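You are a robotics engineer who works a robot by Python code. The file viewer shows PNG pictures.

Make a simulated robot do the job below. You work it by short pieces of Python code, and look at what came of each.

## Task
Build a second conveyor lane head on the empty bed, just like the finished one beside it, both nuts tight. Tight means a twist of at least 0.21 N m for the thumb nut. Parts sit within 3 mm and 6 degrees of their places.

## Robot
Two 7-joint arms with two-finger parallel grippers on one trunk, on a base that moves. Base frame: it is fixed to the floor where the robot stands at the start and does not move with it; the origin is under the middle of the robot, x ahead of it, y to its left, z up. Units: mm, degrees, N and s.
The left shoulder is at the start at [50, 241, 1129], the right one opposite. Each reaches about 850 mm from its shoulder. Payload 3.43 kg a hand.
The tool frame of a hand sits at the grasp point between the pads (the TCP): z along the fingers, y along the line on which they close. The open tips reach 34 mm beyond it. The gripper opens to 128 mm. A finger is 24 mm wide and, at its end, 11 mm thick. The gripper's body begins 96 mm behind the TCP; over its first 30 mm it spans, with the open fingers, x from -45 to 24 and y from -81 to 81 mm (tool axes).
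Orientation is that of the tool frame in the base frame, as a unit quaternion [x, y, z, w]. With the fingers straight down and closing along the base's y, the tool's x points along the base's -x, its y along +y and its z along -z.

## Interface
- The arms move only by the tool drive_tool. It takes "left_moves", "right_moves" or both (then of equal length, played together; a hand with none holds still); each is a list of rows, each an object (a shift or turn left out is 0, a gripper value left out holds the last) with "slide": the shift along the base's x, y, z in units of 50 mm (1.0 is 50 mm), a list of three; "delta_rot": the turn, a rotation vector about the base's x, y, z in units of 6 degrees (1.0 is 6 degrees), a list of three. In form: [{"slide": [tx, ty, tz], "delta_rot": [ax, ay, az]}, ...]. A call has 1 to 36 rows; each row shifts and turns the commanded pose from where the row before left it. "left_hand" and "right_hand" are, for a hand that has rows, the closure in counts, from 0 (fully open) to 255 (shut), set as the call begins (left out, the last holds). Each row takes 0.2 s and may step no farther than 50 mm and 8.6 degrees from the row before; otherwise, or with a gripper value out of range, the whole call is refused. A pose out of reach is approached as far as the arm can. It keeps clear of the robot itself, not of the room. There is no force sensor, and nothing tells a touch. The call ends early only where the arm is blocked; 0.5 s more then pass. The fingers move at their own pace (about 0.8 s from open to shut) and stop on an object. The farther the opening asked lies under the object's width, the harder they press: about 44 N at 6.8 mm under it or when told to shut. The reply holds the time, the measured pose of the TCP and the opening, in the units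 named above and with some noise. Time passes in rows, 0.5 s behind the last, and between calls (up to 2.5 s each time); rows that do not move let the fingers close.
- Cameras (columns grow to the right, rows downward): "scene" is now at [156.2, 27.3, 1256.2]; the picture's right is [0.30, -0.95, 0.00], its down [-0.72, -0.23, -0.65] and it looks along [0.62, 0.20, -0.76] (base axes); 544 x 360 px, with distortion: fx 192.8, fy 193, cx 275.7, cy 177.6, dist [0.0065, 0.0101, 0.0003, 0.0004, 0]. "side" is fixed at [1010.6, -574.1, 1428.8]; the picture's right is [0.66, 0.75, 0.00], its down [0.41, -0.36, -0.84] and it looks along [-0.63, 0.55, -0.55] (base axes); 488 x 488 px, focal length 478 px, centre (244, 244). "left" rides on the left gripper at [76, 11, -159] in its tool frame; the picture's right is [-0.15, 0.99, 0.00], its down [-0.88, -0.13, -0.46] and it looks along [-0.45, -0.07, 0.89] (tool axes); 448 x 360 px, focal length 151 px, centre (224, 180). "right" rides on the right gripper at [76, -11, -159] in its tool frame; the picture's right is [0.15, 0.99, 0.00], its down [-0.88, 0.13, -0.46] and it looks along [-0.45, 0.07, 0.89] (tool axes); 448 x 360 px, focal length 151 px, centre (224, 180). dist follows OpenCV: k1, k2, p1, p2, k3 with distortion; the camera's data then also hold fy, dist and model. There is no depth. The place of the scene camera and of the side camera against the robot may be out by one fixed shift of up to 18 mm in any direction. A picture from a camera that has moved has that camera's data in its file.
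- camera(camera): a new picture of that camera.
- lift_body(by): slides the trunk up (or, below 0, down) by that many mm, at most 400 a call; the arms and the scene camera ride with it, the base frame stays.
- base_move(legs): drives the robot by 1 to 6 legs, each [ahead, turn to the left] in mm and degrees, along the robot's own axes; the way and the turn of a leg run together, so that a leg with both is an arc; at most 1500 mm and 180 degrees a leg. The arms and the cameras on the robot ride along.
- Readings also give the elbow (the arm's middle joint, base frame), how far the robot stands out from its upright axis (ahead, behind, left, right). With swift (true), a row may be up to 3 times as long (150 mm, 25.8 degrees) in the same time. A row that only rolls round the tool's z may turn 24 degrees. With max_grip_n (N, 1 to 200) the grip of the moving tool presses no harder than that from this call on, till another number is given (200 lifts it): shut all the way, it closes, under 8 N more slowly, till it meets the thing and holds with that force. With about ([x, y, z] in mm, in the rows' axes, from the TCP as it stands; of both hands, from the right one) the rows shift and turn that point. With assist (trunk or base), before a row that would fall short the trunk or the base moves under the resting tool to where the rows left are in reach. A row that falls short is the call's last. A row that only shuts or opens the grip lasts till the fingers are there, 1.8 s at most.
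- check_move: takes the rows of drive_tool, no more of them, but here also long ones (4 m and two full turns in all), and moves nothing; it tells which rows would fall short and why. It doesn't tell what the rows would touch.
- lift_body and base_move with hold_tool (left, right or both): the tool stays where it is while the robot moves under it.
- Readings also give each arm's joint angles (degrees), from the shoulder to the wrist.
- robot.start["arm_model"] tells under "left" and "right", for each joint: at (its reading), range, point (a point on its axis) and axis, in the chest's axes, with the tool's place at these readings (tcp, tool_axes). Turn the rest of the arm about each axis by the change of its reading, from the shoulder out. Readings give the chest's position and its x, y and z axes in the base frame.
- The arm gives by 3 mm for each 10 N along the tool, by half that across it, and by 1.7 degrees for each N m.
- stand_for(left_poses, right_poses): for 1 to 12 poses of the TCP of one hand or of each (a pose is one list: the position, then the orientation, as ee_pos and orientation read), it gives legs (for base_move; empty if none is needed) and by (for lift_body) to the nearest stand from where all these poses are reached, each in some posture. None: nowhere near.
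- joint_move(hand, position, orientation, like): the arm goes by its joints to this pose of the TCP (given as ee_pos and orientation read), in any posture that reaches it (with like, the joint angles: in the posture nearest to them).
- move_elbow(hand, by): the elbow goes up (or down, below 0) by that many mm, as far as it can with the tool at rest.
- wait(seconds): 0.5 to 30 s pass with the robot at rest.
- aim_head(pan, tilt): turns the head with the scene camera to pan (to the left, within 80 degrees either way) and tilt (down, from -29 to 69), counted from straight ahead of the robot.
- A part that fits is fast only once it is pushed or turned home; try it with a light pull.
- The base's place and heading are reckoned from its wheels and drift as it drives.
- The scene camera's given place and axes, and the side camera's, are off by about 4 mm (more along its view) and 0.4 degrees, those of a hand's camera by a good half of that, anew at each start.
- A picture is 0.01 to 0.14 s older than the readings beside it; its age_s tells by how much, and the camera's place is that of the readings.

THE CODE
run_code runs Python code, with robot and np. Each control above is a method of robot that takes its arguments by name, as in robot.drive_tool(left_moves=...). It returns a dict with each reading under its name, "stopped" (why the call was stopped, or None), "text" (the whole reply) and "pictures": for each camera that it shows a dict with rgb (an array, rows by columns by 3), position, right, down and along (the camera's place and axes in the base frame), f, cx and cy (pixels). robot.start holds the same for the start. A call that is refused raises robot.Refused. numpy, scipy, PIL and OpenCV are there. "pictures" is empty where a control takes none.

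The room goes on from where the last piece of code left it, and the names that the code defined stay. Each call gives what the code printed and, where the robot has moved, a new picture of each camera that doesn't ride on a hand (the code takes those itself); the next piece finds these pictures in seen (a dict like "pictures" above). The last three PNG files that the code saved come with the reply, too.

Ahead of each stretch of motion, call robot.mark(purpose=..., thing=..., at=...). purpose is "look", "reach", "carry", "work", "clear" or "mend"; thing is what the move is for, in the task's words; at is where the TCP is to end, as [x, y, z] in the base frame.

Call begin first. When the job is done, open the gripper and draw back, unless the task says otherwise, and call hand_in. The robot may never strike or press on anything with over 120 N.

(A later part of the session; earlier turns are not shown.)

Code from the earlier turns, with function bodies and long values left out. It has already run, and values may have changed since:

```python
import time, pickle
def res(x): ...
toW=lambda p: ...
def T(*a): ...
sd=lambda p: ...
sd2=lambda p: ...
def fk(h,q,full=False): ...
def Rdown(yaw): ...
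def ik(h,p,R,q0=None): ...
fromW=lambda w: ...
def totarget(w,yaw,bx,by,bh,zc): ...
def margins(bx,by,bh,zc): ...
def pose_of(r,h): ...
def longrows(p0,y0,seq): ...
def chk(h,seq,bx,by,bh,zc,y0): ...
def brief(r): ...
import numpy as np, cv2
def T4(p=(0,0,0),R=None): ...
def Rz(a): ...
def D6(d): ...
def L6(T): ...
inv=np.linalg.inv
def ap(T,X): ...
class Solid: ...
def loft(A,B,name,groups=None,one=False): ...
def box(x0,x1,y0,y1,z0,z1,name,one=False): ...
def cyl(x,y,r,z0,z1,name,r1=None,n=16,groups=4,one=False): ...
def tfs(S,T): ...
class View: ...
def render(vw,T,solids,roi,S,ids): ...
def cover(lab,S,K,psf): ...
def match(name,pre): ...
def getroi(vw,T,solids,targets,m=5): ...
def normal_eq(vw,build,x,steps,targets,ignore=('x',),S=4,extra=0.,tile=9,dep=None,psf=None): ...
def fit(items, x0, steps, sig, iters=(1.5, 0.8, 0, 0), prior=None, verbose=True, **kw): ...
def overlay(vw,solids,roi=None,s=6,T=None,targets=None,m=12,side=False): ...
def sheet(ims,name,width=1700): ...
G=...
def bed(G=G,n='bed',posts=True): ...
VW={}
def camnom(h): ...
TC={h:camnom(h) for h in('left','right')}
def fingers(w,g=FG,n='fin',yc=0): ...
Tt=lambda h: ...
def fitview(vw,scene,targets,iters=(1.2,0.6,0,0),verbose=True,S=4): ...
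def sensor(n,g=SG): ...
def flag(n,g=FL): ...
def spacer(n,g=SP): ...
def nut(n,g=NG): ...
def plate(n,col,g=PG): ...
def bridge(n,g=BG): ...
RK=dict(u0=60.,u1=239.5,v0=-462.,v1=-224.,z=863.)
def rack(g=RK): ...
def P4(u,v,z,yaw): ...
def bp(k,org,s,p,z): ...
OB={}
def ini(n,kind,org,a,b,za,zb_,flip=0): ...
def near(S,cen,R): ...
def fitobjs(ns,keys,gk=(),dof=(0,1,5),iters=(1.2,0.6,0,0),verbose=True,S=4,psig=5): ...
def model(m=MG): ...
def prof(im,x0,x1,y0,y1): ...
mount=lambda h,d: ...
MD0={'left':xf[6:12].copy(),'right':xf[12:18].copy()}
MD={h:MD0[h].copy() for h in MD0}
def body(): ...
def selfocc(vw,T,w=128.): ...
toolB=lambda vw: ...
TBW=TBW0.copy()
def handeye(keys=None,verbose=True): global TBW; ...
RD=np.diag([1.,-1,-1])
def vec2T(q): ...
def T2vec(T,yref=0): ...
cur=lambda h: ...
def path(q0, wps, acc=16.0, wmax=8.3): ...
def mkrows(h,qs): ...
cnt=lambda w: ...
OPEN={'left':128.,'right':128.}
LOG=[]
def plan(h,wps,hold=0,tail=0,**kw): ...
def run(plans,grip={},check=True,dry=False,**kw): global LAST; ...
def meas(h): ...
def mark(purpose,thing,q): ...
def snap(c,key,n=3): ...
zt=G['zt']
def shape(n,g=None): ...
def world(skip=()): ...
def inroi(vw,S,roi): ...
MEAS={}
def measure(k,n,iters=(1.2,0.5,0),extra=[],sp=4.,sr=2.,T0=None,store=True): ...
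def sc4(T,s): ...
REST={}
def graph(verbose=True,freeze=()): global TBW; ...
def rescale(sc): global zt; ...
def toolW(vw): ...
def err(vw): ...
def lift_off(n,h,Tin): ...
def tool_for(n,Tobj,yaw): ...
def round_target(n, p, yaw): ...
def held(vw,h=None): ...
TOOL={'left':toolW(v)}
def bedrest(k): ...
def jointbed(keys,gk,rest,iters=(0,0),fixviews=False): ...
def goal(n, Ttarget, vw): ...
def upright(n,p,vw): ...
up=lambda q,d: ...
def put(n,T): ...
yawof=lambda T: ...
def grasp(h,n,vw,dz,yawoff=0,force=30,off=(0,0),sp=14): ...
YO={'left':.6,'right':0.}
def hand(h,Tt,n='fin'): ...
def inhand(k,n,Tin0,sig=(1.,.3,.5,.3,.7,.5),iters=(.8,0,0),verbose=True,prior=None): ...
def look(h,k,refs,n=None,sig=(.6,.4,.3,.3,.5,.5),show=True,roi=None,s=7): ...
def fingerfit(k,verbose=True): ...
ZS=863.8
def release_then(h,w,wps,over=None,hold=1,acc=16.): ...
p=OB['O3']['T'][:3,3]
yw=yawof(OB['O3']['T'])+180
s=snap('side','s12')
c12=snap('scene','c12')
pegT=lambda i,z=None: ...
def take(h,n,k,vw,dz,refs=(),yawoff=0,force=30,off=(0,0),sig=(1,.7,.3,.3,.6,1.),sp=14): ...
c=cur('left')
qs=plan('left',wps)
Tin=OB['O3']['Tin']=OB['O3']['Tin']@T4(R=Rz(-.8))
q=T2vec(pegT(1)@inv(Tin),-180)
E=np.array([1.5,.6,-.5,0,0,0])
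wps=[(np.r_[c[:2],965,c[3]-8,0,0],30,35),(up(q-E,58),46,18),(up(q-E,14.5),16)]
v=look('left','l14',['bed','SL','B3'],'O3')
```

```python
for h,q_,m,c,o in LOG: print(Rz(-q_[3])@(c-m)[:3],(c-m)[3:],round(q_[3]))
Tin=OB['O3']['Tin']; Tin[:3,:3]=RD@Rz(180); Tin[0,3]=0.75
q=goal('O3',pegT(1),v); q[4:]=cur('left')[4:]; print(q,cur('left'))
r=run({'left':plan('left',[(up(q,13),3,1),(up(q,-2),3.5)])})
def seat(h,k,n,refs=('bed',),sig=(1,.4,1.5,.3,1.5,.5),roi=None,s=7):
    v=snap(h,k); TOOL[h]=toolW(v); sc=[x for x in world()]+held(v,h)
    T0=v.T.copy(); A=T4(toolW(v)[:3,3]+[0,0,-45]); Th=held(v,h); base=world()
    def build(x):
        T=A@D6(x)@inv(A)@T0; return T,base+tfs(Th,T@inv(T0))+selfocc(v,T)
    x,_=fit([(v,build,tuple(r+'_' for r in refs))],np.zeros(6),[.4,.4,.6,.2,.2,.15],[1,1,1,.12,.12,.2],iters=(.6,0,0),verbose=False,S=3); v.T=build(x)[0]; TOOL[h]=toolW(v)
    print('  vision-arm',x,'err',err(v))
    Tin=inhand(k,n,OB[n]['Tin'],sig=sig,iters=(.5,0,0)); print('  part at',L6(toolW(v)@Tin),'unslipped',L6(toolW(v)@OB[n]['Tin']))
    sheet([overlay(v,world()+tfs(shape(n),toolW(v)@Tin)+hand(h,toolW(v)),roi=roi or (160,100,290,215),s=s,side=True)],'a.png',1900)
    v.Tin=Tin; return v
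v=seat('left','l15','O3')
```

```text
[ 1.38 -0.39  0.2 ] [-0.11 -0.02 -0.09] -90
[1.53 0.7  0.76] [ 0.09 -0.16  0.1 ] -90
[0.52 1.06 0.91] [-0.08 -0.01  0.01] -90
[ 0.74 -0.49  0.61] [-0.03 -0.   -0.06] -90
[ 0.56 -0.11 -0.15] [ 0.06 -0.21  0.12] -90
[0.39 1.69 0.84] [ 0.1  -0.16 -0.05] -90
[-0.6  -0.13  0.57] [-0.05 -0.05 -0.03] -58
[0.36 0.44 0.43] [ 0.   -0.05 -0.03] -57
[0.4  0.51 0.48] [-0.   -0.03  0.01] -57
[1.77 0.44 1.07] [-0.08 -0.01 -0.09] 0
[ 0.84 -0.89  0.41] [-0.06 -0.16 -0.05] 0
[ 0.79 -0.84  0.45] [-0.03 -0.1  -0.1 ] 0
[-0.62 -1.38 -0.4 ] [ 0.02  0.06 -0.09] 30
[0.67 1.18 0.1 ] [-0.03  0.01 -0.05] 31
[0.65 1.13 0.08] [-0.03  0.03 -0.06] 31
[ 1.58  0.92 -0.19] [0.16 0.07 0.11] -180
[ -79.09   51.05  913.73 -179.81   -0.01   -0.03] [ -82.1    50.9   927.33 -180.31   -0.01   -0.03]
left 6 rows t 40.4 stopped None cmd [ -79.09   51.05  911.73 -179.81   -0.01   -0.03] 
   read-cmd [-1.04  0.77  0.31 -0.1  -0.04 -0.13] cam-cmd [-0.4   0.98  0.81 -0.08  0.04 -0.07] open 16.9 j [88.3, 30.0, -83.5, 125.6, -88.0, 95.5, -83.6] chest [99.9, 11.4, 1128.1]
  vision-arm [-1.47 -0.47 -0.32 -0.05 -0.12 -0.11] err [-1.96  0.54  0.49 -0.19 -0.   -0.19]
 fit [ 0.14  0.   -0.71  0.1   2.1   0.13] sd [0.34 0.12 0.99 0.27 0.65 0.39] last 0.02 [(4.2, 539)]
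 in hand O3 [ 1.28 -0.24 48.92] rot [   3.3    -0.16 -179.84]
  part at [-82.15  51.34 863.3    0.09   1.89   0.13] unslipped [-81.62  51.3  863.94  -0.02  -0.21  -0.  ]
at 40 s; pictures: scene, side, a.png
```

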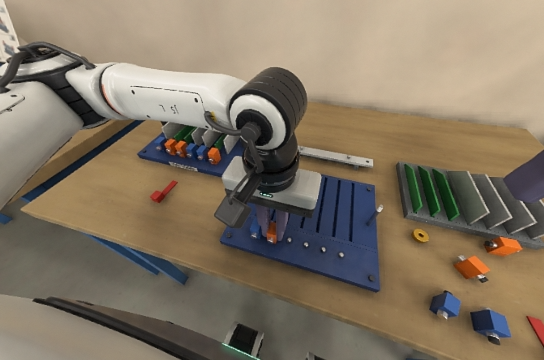

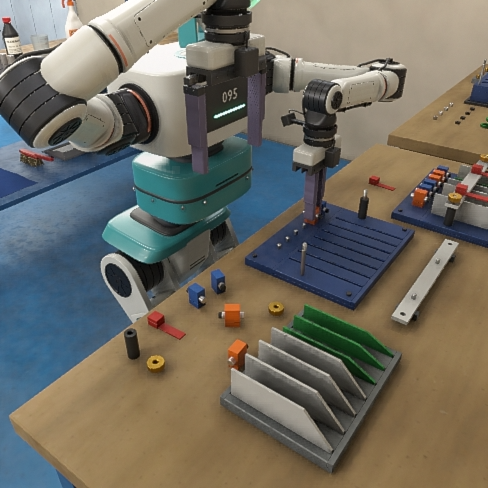

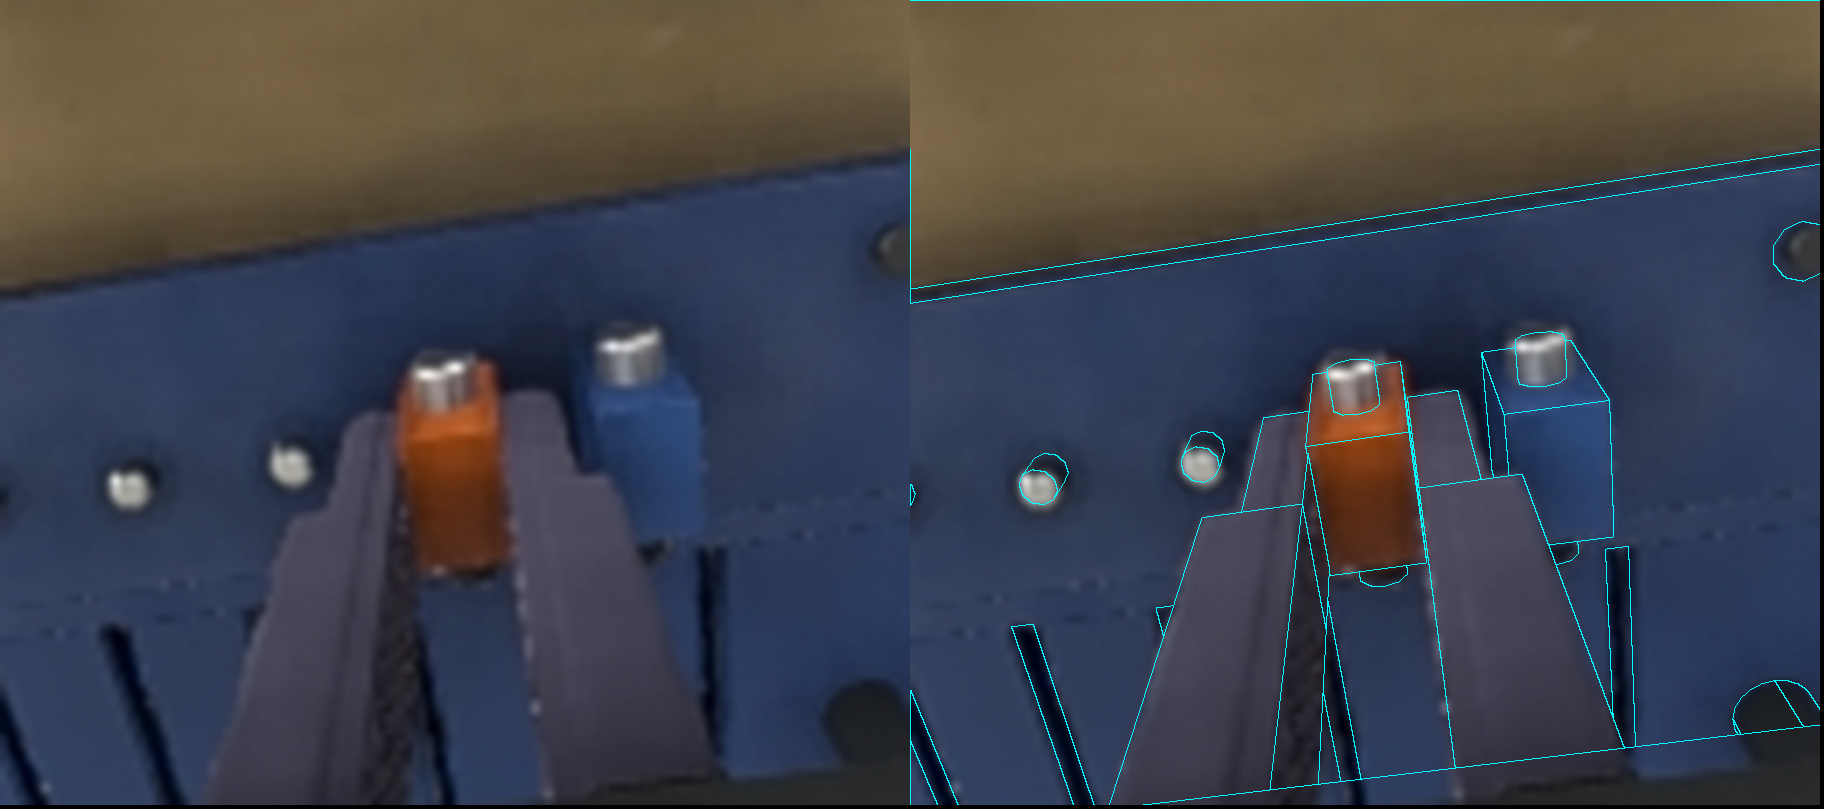

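```python
put('O3',pegT(1,863.1))
def relplan(h,wps,hold=1,over=None):
    c=cur(h); c2=c.copy(); c2[2]=c[2]+(meas(h)[2]-c[2] if over is None else over)
    return [c2]*(1+hold)+path(c2,wps)
c=cur('left')
ql=relplan('left',[(np.r_[c[:2],985,c[3:]],22,35),([-20,300,1020,-150],45,80),([30,400,1020,-130],40)],over=2)
T=OB['P3']['T']; p=ap(T,[-5,0,0]); q=np.array([p[0],p[1],954,0,0,0])
qr=plan('right',[(up(q,55),45,25),(q,18)])
print(len(ql),len(qr))
mark('reach','grey guide',up(q,-48))
r=run({'left':ql,'right':qr},grip={'left':22.5,'right':22})
v=look('right','r2',['P0','P1','P2','P3','P4','P5','P6','O2','NA'],roi=(100,20,350,220),s=3)
sheet([overlay(v,world()+hand('right',toolW(v)),roi=(100,20,350,220),s=7)],'b.png',1900)
```

```text
16 26
left 26 rows t 46.0 stopped None cmd [  30.  400. 1020. -130.    0.    0.] 
   read-cmd [-1.06  0.52 -1.18 -0.35 -0.03  0.07] cam-cmd [-2.62  1.16 -1.09 -0.16  0.16  0.05] open 23.1 j [99.0, 72.2, -77.4, 96.0, -84.9, 110.8, -104.6] chest [100.1, 11.3, 1128.5]
right 26 rows t 46.0 stopped None cmd [ 142.21 -339.37  954.      0.      0.      0.  ] 
   read-cmd [-0.58 -0.47  0.8   0.2   0.18 -0.07] cam-cmd [ 1.8   2.68 -1.28  0.03  0.27 -0.1 ] open 22.1 j [115.8, 41.5, -120.7, 76.4, -68.1, 82.4, 27.6] chest [100.1, 11.3, 1128.5]
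   P0 [ 2.62  0.2  -2.42  0.37  1.11  0.15] 2.4 1210
   P1 [ 2.43  1.09 -0.9  -3.26  0.61  0.11] 3.1 1175
   P2 [ 0.64  0.96 -0.39 -3.05  1.04 -0.43] 3.1 658
   P3 [-0.52  0.    2.36  1.89 -2.23  0.18] 5.9 1109
   P4 [ 1.45  0.09 -5.35 -1.42 -0.05  0.57] 3.0 744
   P5 [ 1.64  0.36 -2.9  -1.53  0.04  0.13] 2.9 1054
   P6 [ 1.28  0.68 -2.51 -1.12  0.05 -0.12] 2.2 1439
   O2 [ 1.13  0.6  -0.94 -0.03  0.46 -4.51] 4.6 42
   NA [ 2.36  1.71  0.01  0.22  0.36 -0.78] 3.7 114
TBW [484.97 124.29 864.84   0.05  -0.03  12.83] [0.16 0.16 0.55 0.03 0.04 0.04] 
mounts {'left': array([ 0.88, -1.94,  0.01, -0.05,  0.03,  0.02]), 'right': array([-0.68,  1.85, -0.83,  0.24,  0.1 ,  0.23])} [0.2  0.18 0.54 0.04 0.04 0.04 0.5  0.31 0.54 0.09 0.06 0.07] scale ppt 1.2 0.6
  vision-arm [-0.41  0.02  0.35  0.01  0.05 -0.01] err [ 1.39  2.69 -0.93  0.04  0.32 -0.11]
at 46 s; pictures: scene, side, a.png, b.png
```

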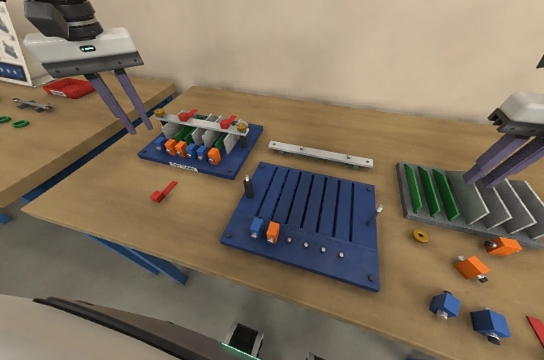

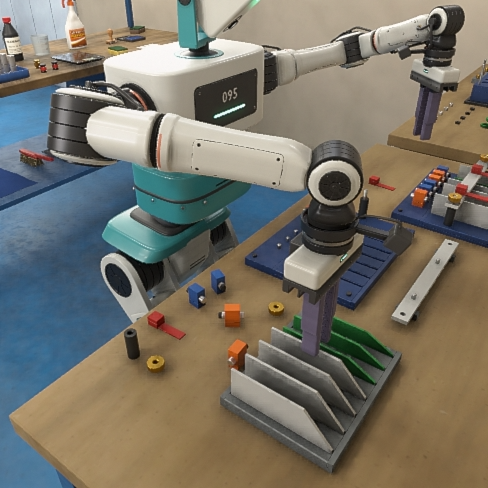

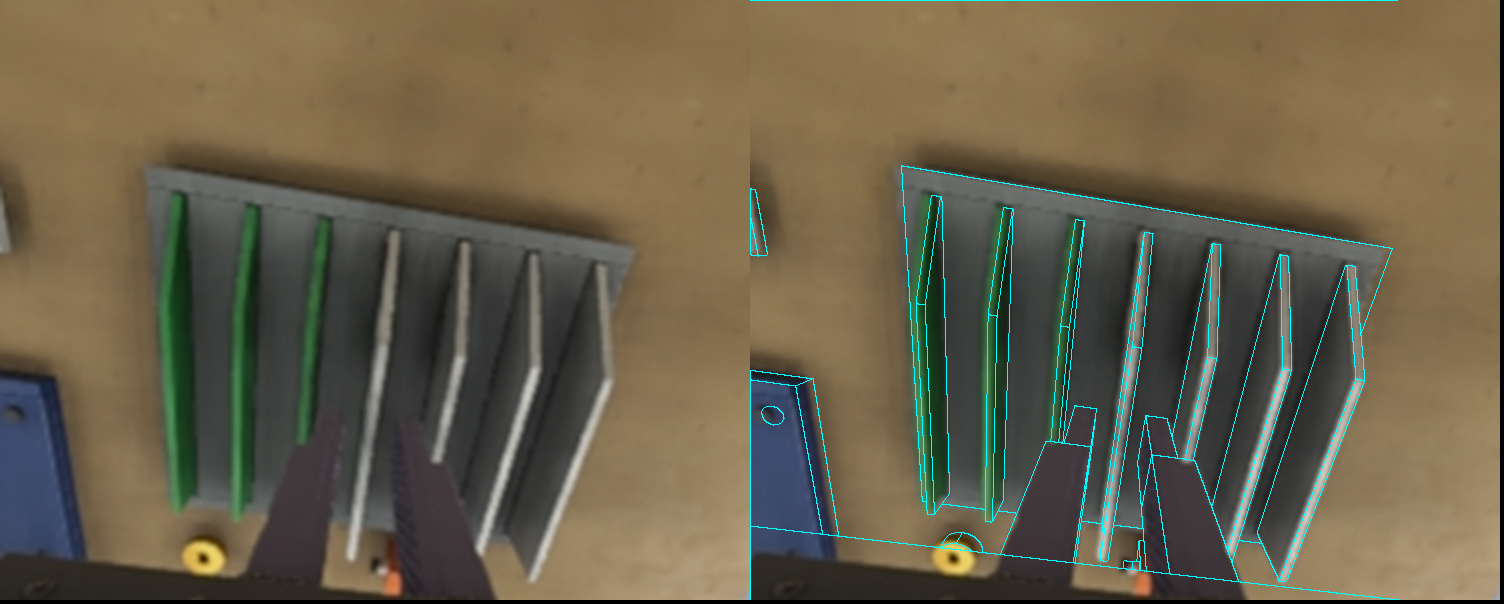

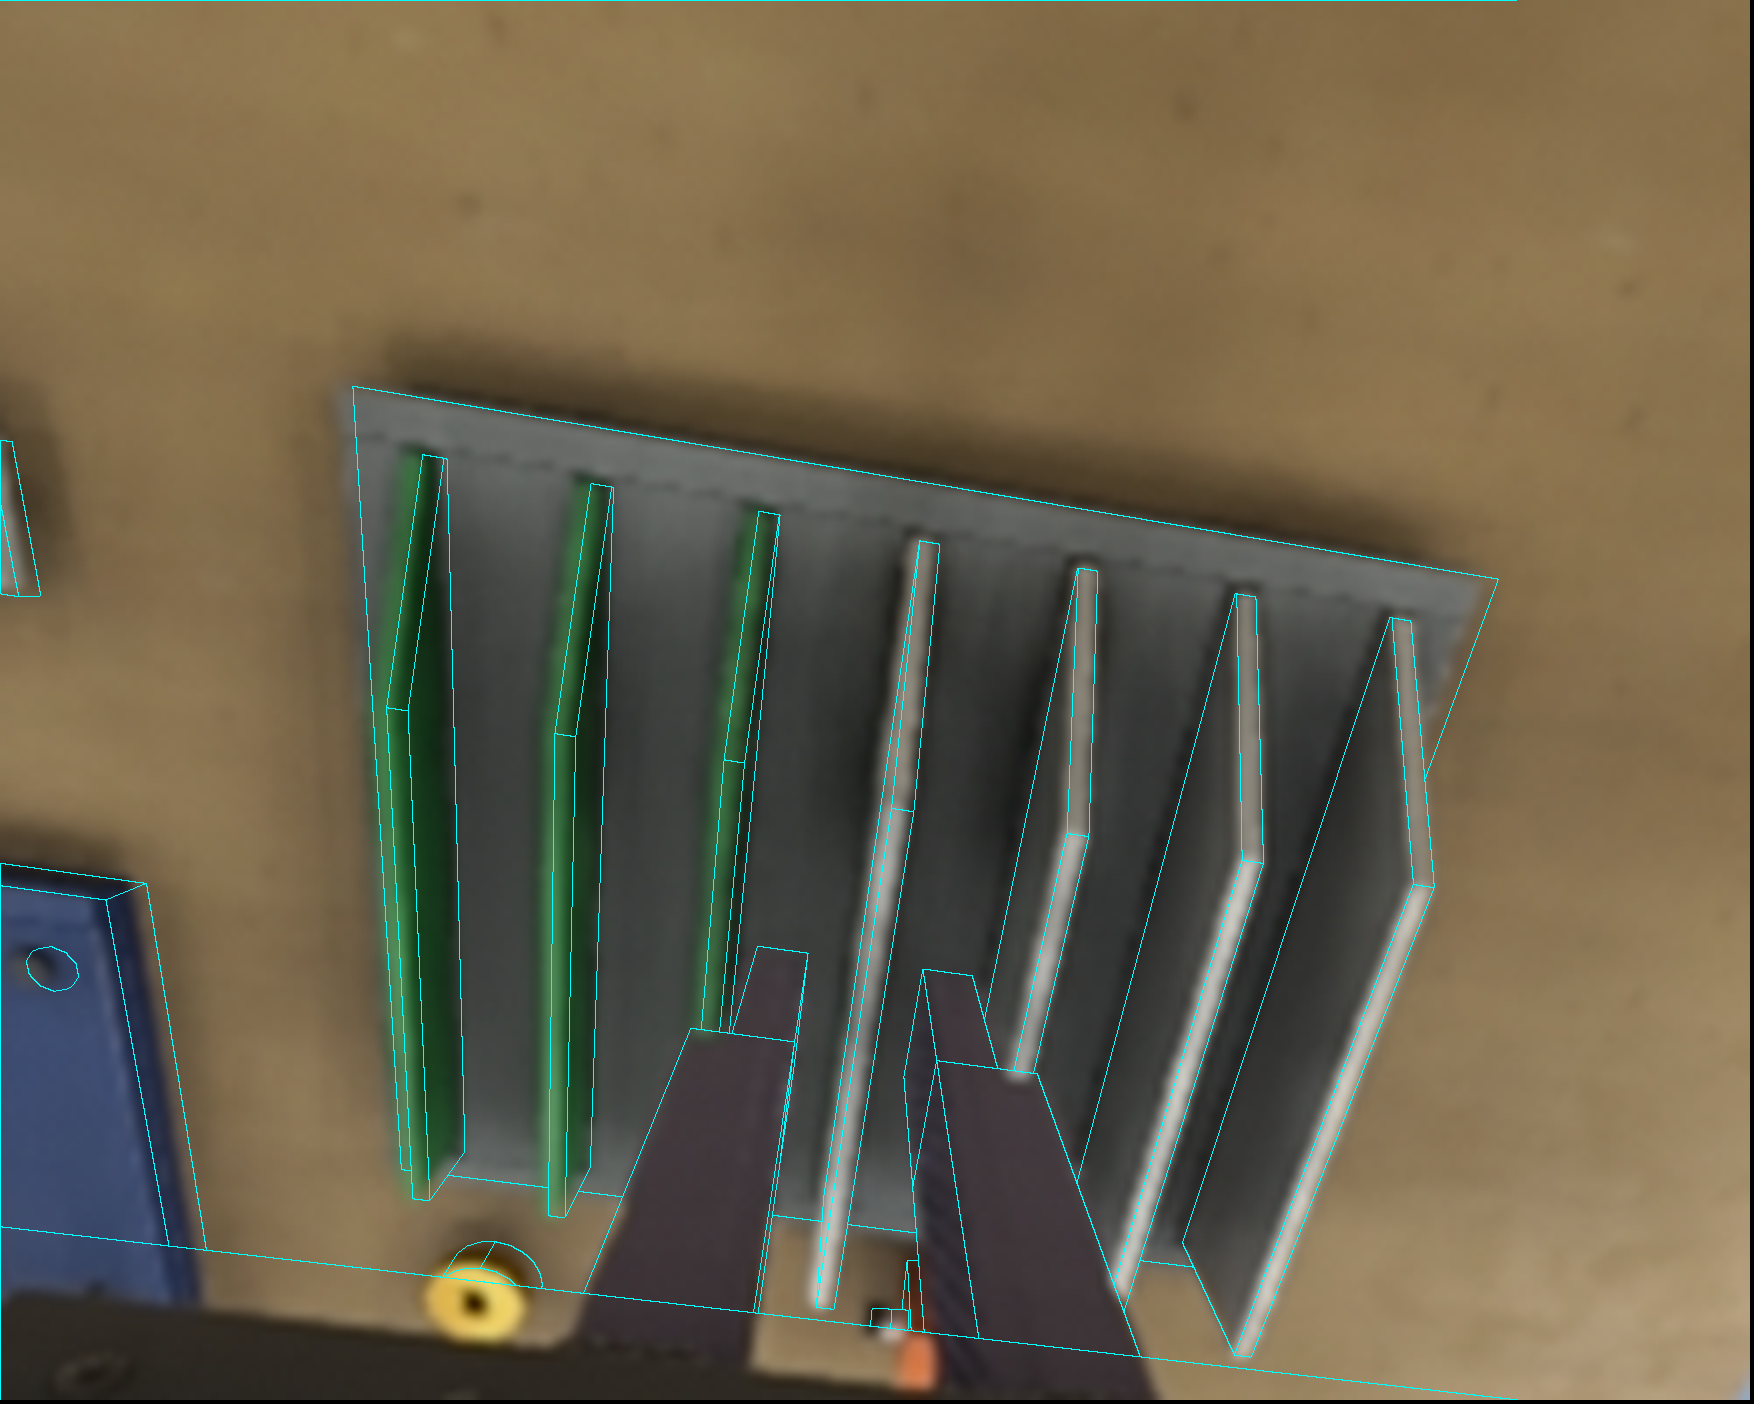

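```python
import inspect
HS=np.array([.9,.9,.7,.09,.09,.09])
def graph(verbose=True,quiet=False):
    global TBW
    ms=list(MEAS); vs=sorted({m[0] for m in ms}); os_=sorted({(m[1],m[2]) for m in ms}-{('bed',0)})
    A=T4([0,0,G['zb']]); getT=lambda o: OB[o[0]]['T'] if OB[o[0]].get('st',0)==o[1] else REST[o]
    TO={o:getT(o).copy() for o in os_}; TV={k:VW[k].T.copy() for k in vs}; Tb0=TBW.copy()
    iv={k:19+6*i for i,k in enumerate(vs)}; io={o:19+6*len(vs)+6*i for i,o in enumerate(os_)}; N=19+6*(len(vs)+len(os_))
    oA={o:[M['A'] for m,M in MEAS.items() if m[1:]==o][0] for o in os_}
    Tv=lambda x,k:TV[k]@D6(x[iv[k]:iv[k]+6])
    To=lambda x,o:np.eye(4) if o==('bed',0) else TO[o]@oA[o]@D6(x[io[o]:io[o]+6])@inv(oA[o])
    Tbw=lambda x:Tb0@A@D6(x[:6])@inv(A)
    fac=[]
    for m in ms:
        M=MEAS[m]; o=m[1:]; Zi=inv(M['Z'])
        fac.append((m,lambda x,m=m,M=M,o=o,Zi=Zi:M['L']@L6(Zi@inv(Tv(x,m[0]))@To(x,o)@M['A'])-M['b'],list(range(iv[m[0]],iv[m[0]]+6))+(list(range(io[o],io[o]+6)) if o in io else [])))
    for k in vs:
        h=VW[k].name
        if h in TC and not k.endswith('t0'):
            j=6 if h=='left' else 12
            def f(x,k=k,h=h,j=j):
                Tm=inv(A)@Tv(x,k); Tm=A@sc4(Tm,1+x[18]/1000)
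                return L6(inv(Tbw(x)@Tm@inv(mount(h,x[j:j+6])))@toolB(VW[k]))/HS
            fac.append(((k,'arm'),f,list(range(6))+list(range(j,j+6))+[18]+list(range(iv[k],iv[k]+6))))
    for o in os_:
        kind=OB[o[0]]['kind']
        def f(x,o=o,kind=kind):
            T=To(x,o); z0={'mod':0,'rack':0,'plate':None,'bridge':None}.get(kind,G['zt']) if o[1]==0 else None
            zz=(ap(T,oA[o][:3,3])[2]-oA[o][2,3]-z0)/.15 if z0 is not None else x[io[o]+2]/3
            return np.r_[T[:2,2]*57.3/(np.array([.1,1.]) if kind=='plate' else .05),zz,x[io[o]:io[o]+2]/20,x[io[o]+5]/(.1 if kind in('nut','spacer') else 20)]
        fac.append(((o,'flat'),f,list(range(io[o],io[o]+6))))
    fac.append((('pri',),lambda x:np.r_[Tbw(x)[:2,2]*57.3/.1,(x[6:12]-MD0['left'])/[.4,.25,.6,.2,.2,.2],(x[12:18]-MD0['right'])/[.4,.25,.6,.2,.2,.2],x[18]/8,x[:6]/30],list(range(19))))
    x=np.zeros(N); x[6:12]=MD['left']; x[12:18]=MD['right']
    for it in range(3):
        H=np.eye(N)*1e-6; g=np.zeros(N)
        for nm,f,ix in fac:
            r=f(x); J=np.zeros((len(r),len(ix)))
            for a,j in enumerate(ix): x[j]+=1e-3; J[:,a]=(f(x)-r)/1e-3; x[j]-=1e-3
            w=1/(1+r@r/30) if (it>0 and len(nm)==3) else 1
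            H[np.ix_(ix,ix)]+=w*J.T@J; g[ix]-=w*J.T@r
        x=x+np.linalg.solve(H,g)
    if verbose:
        print('outliers',[(nm,round(float(np.linalg.norm(f(x))),1)) for nm,f,ix in fac if np.linalg.norm(f(x))>4])
        print('arm res',{nm[0]:(f(x)*HS).round(2).tolist() for nm,f,ix in [q for q in fac if q[0][-1]=='arm'][-14:]})
    for k in vs: VW[k].T=Tv(x,k)
    for o in os_:
        if OB[o[0]].get('st',0)==o[1]: OB[o[0]]['T']=To(x,o)
        else: REST[o]=To(x,o)
    TBW=Tbw(x); old=dict(TC)
    for j,h in((6,'left'),(12,'right')): MD[h]=x[j:j+6].copy(); TC[h]=mount(h,MD[h])
    for o in OB.values():
        if o.get('held'): o['Tin']=TC[o['held']]@inv(old[o['held']])@o['Tin']
    if verbose: print('TBW',L6(TBW@A),'mounts',MD,'scale ppt',x[18].round(1))
    return 1+x[18]/1000
MD0['left'][1]=-1.9
v=VW['r2']
M=measure('r2','bed',iters=(1,.5,0)); print(M['x'],M['m'])
graph()
rk=list(RK); items=[]
for k in('r2','side0','scene0','left1'):
    vw=VW[k]; rest=[s for s in world(skip=('rack','mod','bed')) if s.name[0] in 'PON']+selfocc(vw,vw.T)
    items.append((vw,lambda x,vw=vw,rest=rest:(vw.T,rest+rack(dict(zip(rk,x)))),('rack',)))
x,_=fit(items,[RK[k] for k in rk],[.5]*5,[3]*5,iters=(1,.5,0,0)); RK.update(dict(zip(rk,map(float,x))))
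fitobjs(['P%d'%i for i in range(7)],['r2','side0','scene0'],gk=['L','t','Hy','Hg','top','tip'],dof=(0,1,3,5),iters=(.6,0,0))
sheet([overlay(v,world()+hand('right',toolW(v)),roi=(130,60,330,220),s=8)],'b.png',1900)
```

```text
[ 1.88  0.51  2.95 -0.3   0.07  0.03] 3691
outliers [(('l12', 'mod', 0), 4.1), (('r2', 'P0', 0), 7.0), (('r2', 'P1', 0), 8.3), (('r2', 'P2', 0), 5.6), (('r2', 'P3', 0), 10.9), (('r2', 'P4', 0), 5.4), (('r2', 'bed', 0), 4.0)]
arm res {'l12': [-1.12, 0.83, -0.01, -0.07, -0.03, -0.04], 'l14': [0.23, -0.61, 0.29, -0.03, 0.07, -0.08], 'l2': [-0.55, 0.25, 0.19, 0.04, 0.03, 0.05], 'l3': [-0.39, -0.38, -0.38, 0.08, -0.01, 0.01], 'l4': [-0.35, 0.52, -0.39, 0.04, -0.01, 0.02], 'l7': [-0.21, 0.64, 0.24, 0.0, 0.02, -0.0], 'l8': [0.09, -0.62, -0.08, -0.04, 0.04, 0.11], 'l9': [0.92, 0.49, -0.52, 0.03, -0.0, -0.07], 'left1': [0.52, -0.44, -0.07, -0.01, -0.05, 0.02], 'r2': [1.1, -0.3, 1.09, 0.03, -0.09, 0.1], 'right1': [0.25, 1.1, -0.37, -0.01, 0.01, -0.05]}
TBW [484.93 124.45 865.17   0.06  -0.02  12.82] mounts {'left': array([ 0.77, -1.95, -0.47, -0.06,  0.05,  0.02]), 'right': array([-0.26,  1.53, -0.38,  0.23,  0.24,  0.23])} scale ppt 1.3
 fit [  57.94  236.95 -458.03 -221.61  861.32] sd [0.22 0.04 0.08 0.16 0.05] last 0.68 [(4.1, 7016), (4.1, 6266), (4.4, 2607), (4.4, 2226)]
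P0 [ 147.95 -238.77  851.37   -1.93   -0.     -0.24] moved [-0.08 -0.18 -1.87 -0.05] sd [0.11 0.13 0.26 0.06]
P1 [ 147.68 -272.46  851.38   -1.84   -0.     -0.11] moved [-0.19 -0.21 -1.01  0.03] sd [0.14 0.11 0.2  0.05]
P2 [ 147.67 -306.39  851.38   -1.63   -0.03   -0.02] moved [-0.19 -0.3  -1.22  0.27] sd [0.16 0.15 0.27 0.06]
P3 [ 146.73 -339.75  851.22   -0.43   -0.01    0.09] moved [-0.57  0.05 -0.73  0.08] sd [0.09 0.09 0.1  0.04]
P4 [ 146.98 -373.73  850.77   -0.63    0.03    0.1 ] moved [-0.2  -0.16 -0.57  0.05] sd [0.08 0.08 0.09 0.04]
P5 [ 146.94 -407.82  851.01   -0.59    0.01    0.04] moved [-0.24 -0.02 -0.3  -0.01] sd [0.07 0.07 0.08 0.03]
P6 [ 147.39 -441.82  850.96   -0.63   -0.02   -0.07] moved [-0.08  0.03 -0.22 -0.05] sd [0.06 0.05 0.06 0.02]
{'L': (160.88, 0.07), 't': (4.15, 0.02), 'Hy': (60.47, 0.02), 'Hg': (36.51, 0.06), 'top': (114.94, 0.09), 'tip': (13.69, 0.07)}
at 46 s; pictures: b.png
```

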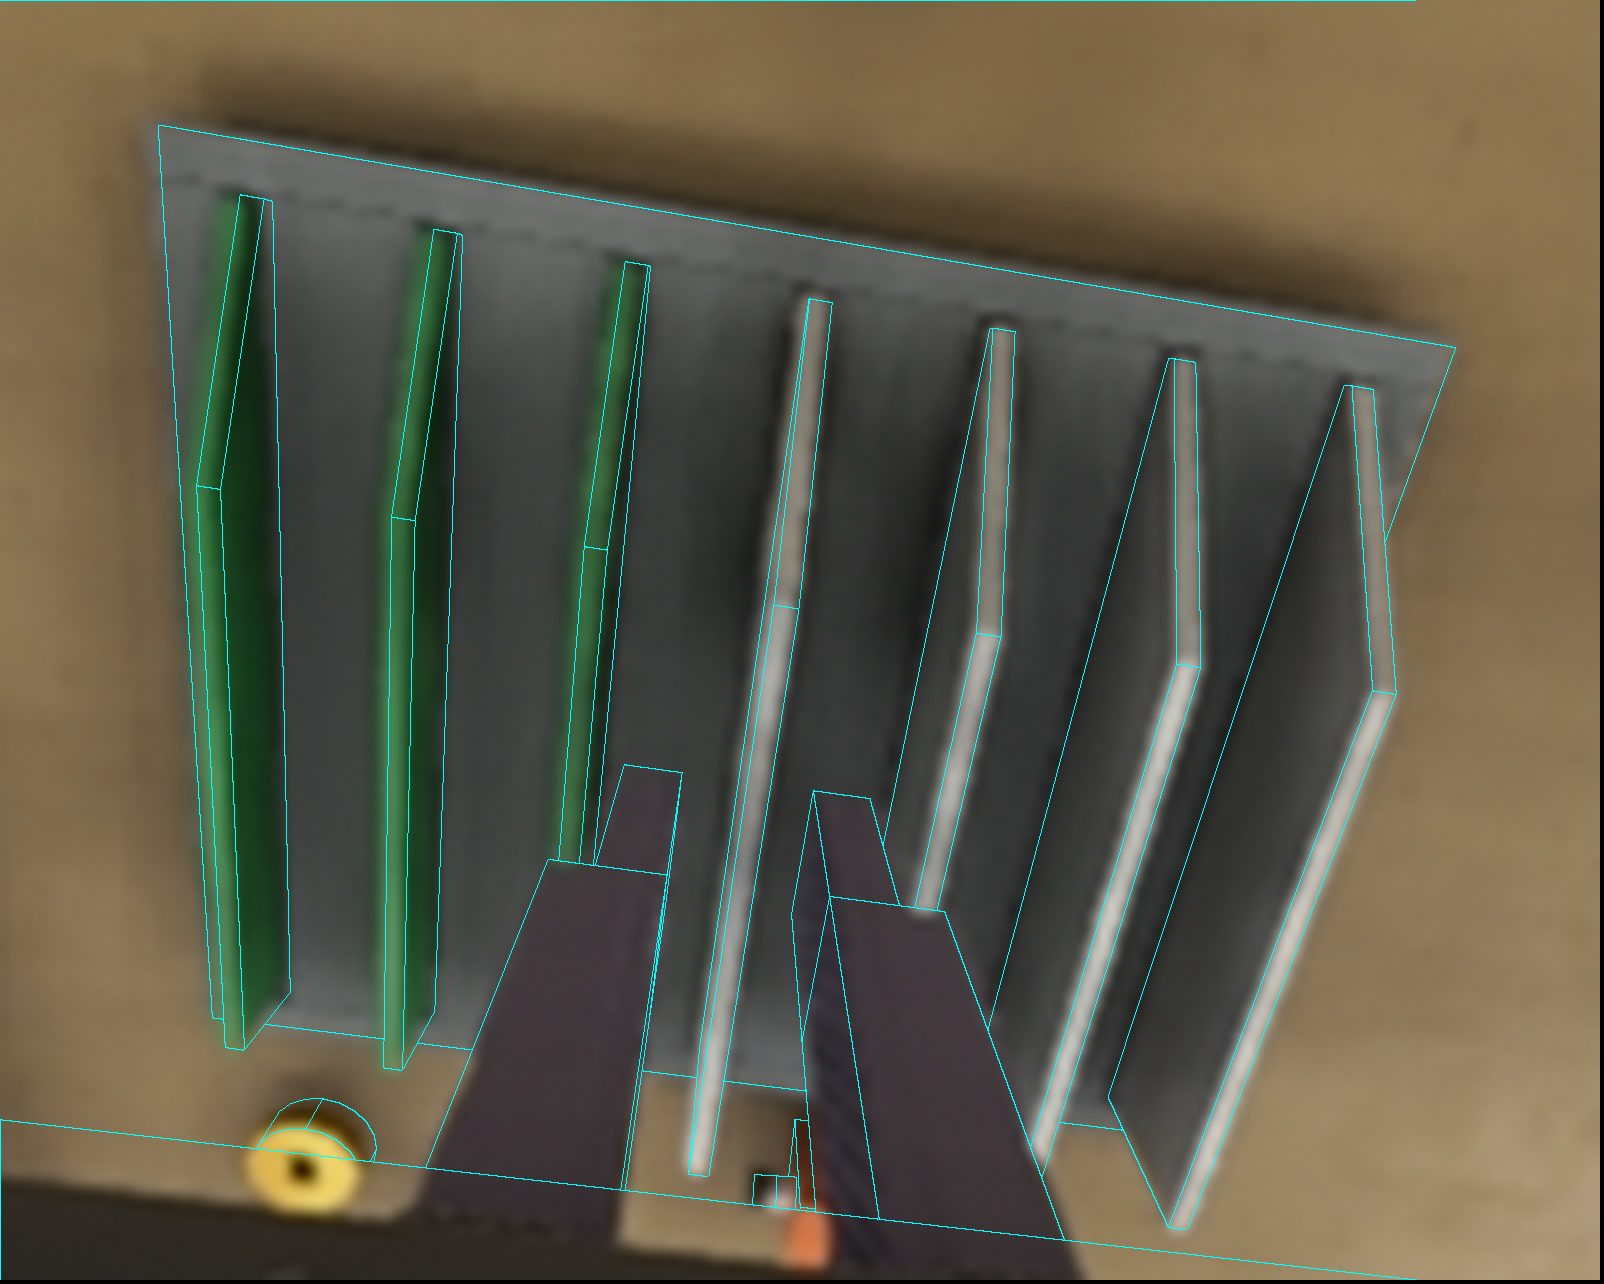

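```python
RM=dict(u=147.2,v=-339.8,yaw=0.,pitch=34.1,L=160.,t=4.,Hy=60.5,Hg=36.5,top=115.,tip=13.,ru0=-89.5,ru1=89.7,hw=117.,rz=863.,z=851.2)
def rackmodel(m,which=range(7)):
    S=[box(m['ru0'],m['ru1'],-m['hw'],m['hw'],G['zt'],m['rz'],'rack_')]
    for i in which: S+=tfs(plate('P%d_'%i,'g' if i<3 else 'y',m),P4(0,(3-i)*m['pitch'],m['z'],0))
    return tfs(S,P4(m['u'],m['v'],0,m['yaw']))
rest=world(skip=['rack','mod']+['P%d'%i for i in range(7)]); T0=v.T.copy(); A=T4([147,-340,880])
def build(x):
    T=A@D6(x[:6])@inv(A)@T0; m=dict(RM); m.update({k:RM[k]+x[6+j] for j,k in enumerate(kk)}); return T,rackmodel(m)+rest+selfocc(v,T)
kk=['L','t','Hy','Hg','top','tip','ru0','ru1','hw']
x,cov=fit([(v,build,('P','rack'))],np.zeros(15),[.5,.5,.8,.3,.3,.2]+[.5]*9,[5,5,5,1,1,1]+[2]*9,iters=(2,1.2,.6,0,0))
print(T2vec(build(x)[0]@inv(TC['right'])),T2vec(toolW(v)),meas('right'))
sheet([overlay(v,build(x)[1],T=build(x)[0],roi=(70,60,330,220),s=7)],'b.png',1900)
```

```text
fit [-1.3  -0.95  2.52  0.33  0.36 -0.09  0.04  0.44  2.38  4.3  -1.37  2.1   0.6  -0.54  2.64] sd [0.14 0.03 0.12 0.03 0.06 0.02 0.19 0.03 0.13 0.17 0.2  0.22 0.45 0.15 0.31] last 0.24 [(2.8, 8868)]
[ 141.23 -338.44  956.53   -0.02    0.54    0.13] [ 142.05 -337.07  953.97    0.07    0.21   -0.23] [ 143.44 -337.21  953.22   -0.03    0.24   -0.14]
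at 46 s; pictures: b.png
```

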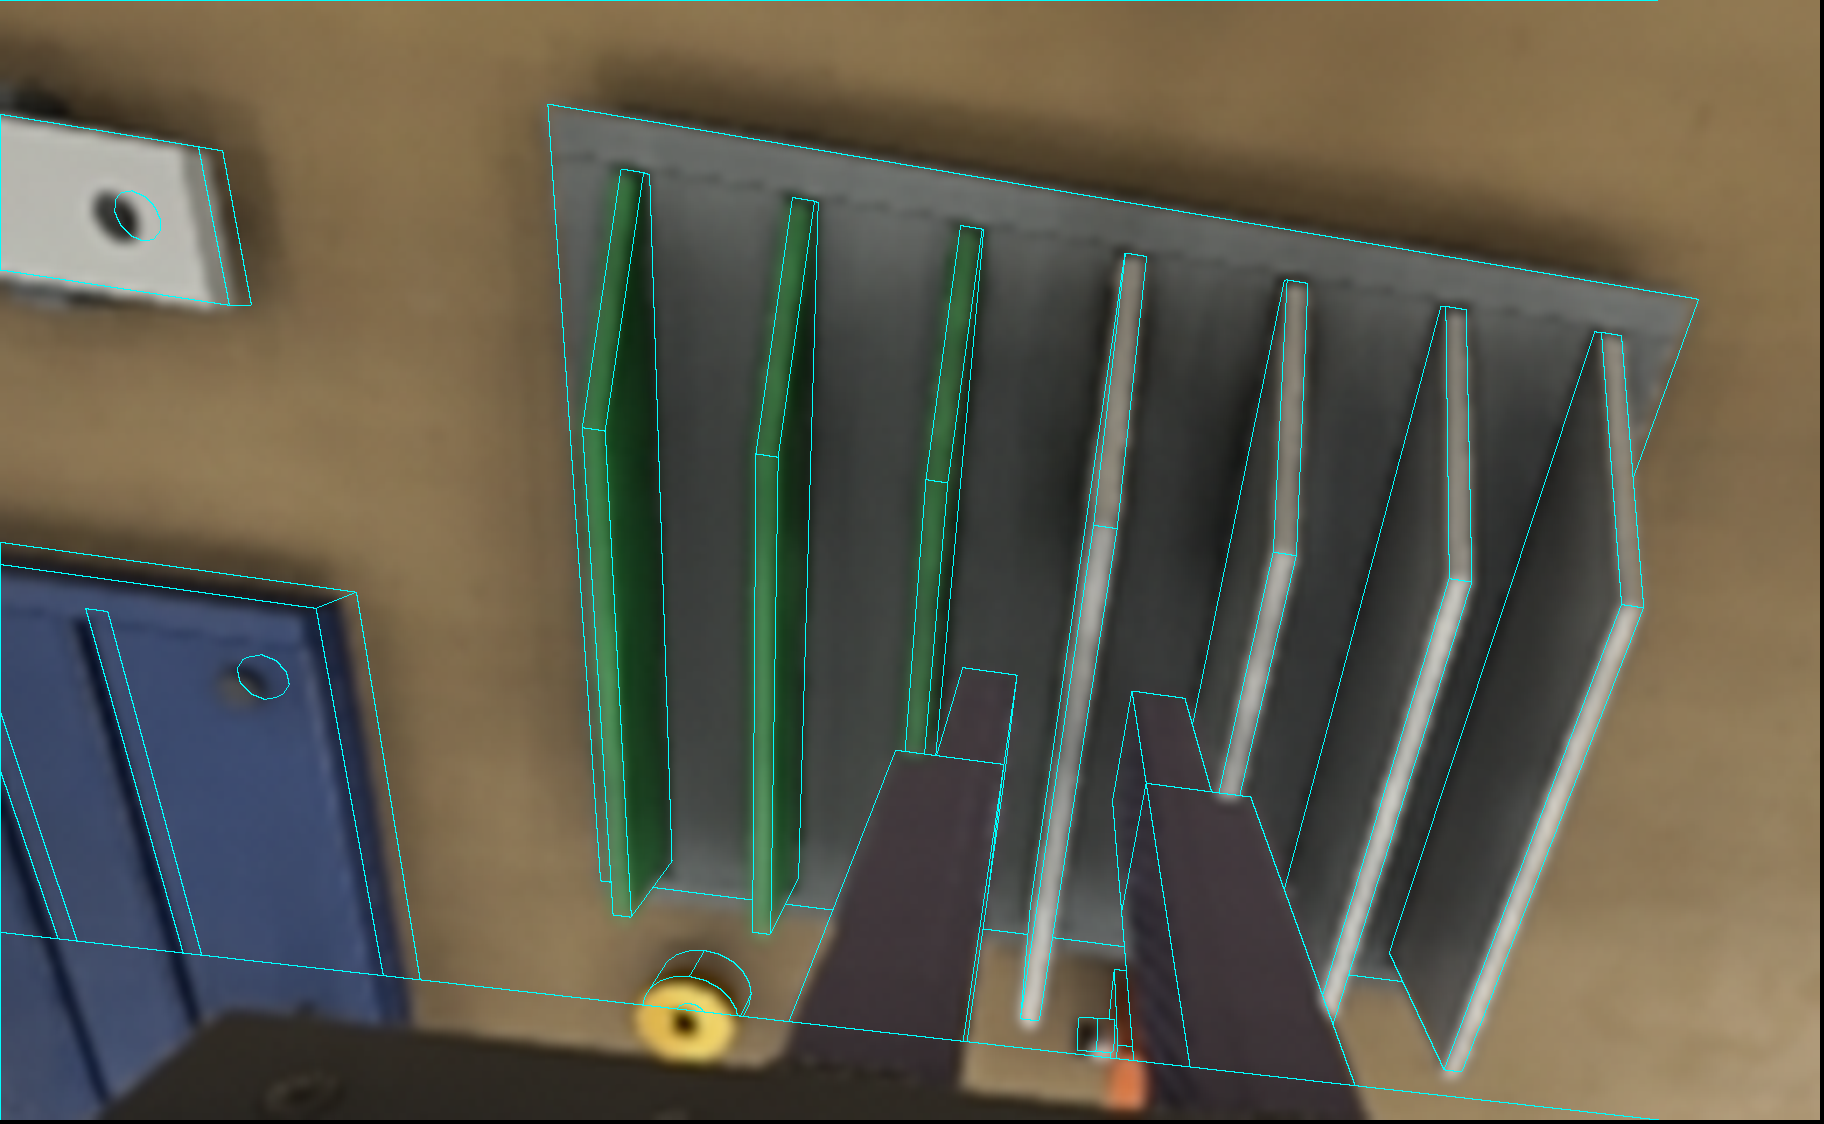

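```python
kk=['u','v','yaw','pitch','L','t','Hy','Hg','top','tip','ru0','ru1','hw','rz']; n=len(kk); ks=['r2','side0','scene0','left1']; items=[]
for i,k in enumerate(ks):
    vw=VW[k]; rest=world(skip=['rack','mod','B3','O3','SL']+['P%d'%i for i in range(7)])
    def build(x,i=i,vw=vw,T0=vw.T.copy(),rest=rest):
        T=A@D6(x[n+6*i:n+6*i+6])@inv(A)@T0; m=dict(RM); m.update({k:RM[k]+x[j] for j,k in enumerate(kk)}); return T,rackmodel(m)+rest+selfocc(vw,T)
    items.append((vw,build,('P','rack','bed','BR','NA'),list(range(n))+list(range(n+6*i,n+6*i+6))))
t0=time.time()
x,cov=fit(items,np.zeros(n+24),[.5,.5,.2,.15]+[.5]*10+[.5,.5,.8,.2,.2,.15]*4,[3,3,1,.5]+[2]*10+[3,3,3,.3,.3,.3]*4,iters=(1.2,.6,0,0),S=3); print(time.time()-t0)
RM1={k:round(float(RM[k]+x[j]),2) for j,k in enumerate(kk)}; print(RM1)
build=items[0][1]; print(T2vec(build(x)[0]@inv(TC['right'])),T2vec(toolW(v)),meas('right'))
sheet([overlay(v,build(x)[1],T=build(x)[0],roi=(70,60,330,220),s=7)],'b.png',1900)
sheet([overlay(VW['side0'],items[1][1](x)[1],T=items[1][1](x)[0],roi=(210,295,410,480),s=7)],'c.png',1900)
```

```text
fit [ 0.02  0.25 -0.01 -0.19  0.41  0.13  0.09  0.59 -0.22  0.77 -1.06 -0.38  0.89 -2.4  -0.85 -0.87 -1.2  -0.01  0.42 -0.12  0.18  0.05  0.06 -0.03
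 -0.06  0.02  0.07  0.27  0.02  0.06 -0.03  0.09  0.23  0.15 -0.19  0.02  0.04  0.05] sd [0.05 0.04 0.01 0.01 0.05 0.02 0.03 0.04 0.06 0.06 0.14 0.05 0.06 0.06 0.05 0.04 0.05 0.01 0.02 0.01 0.04 0.05 0.05 0.01 0.01 0.01 0.06 0.04 0.07
 0.02 0.02 0.01 0.06 0.04 0.06 0.02 0.03 0.01] last 0.14 [(2.8, 13579), (3.6, 19211), (3.6, 10070), (3.4, 10261)]
132.0563702583313
{'u': 147.22, 'v': -339.55, 'yaw': -0.01, 'pitch': 33.91, 'L': 160.41, 't': 4.13, 'Hy': 60.59, 'Hg': 37.09, 'top': 114.78, 'tip': 13.77, 'ru0': -90.56, 'ru1': 89.32, 'hw': 117.89, 'rz': 860.6}
[ 141.75 -337.91  952.8    -0.05    0.19    0.18] [ 142.05 -337.07  953.97    0.07    0.21   -0.23] [ 143.44 -337.21  953.22   -0.03    0.24   -0.14]
at 46 s; pictures: b.png, c.png
```

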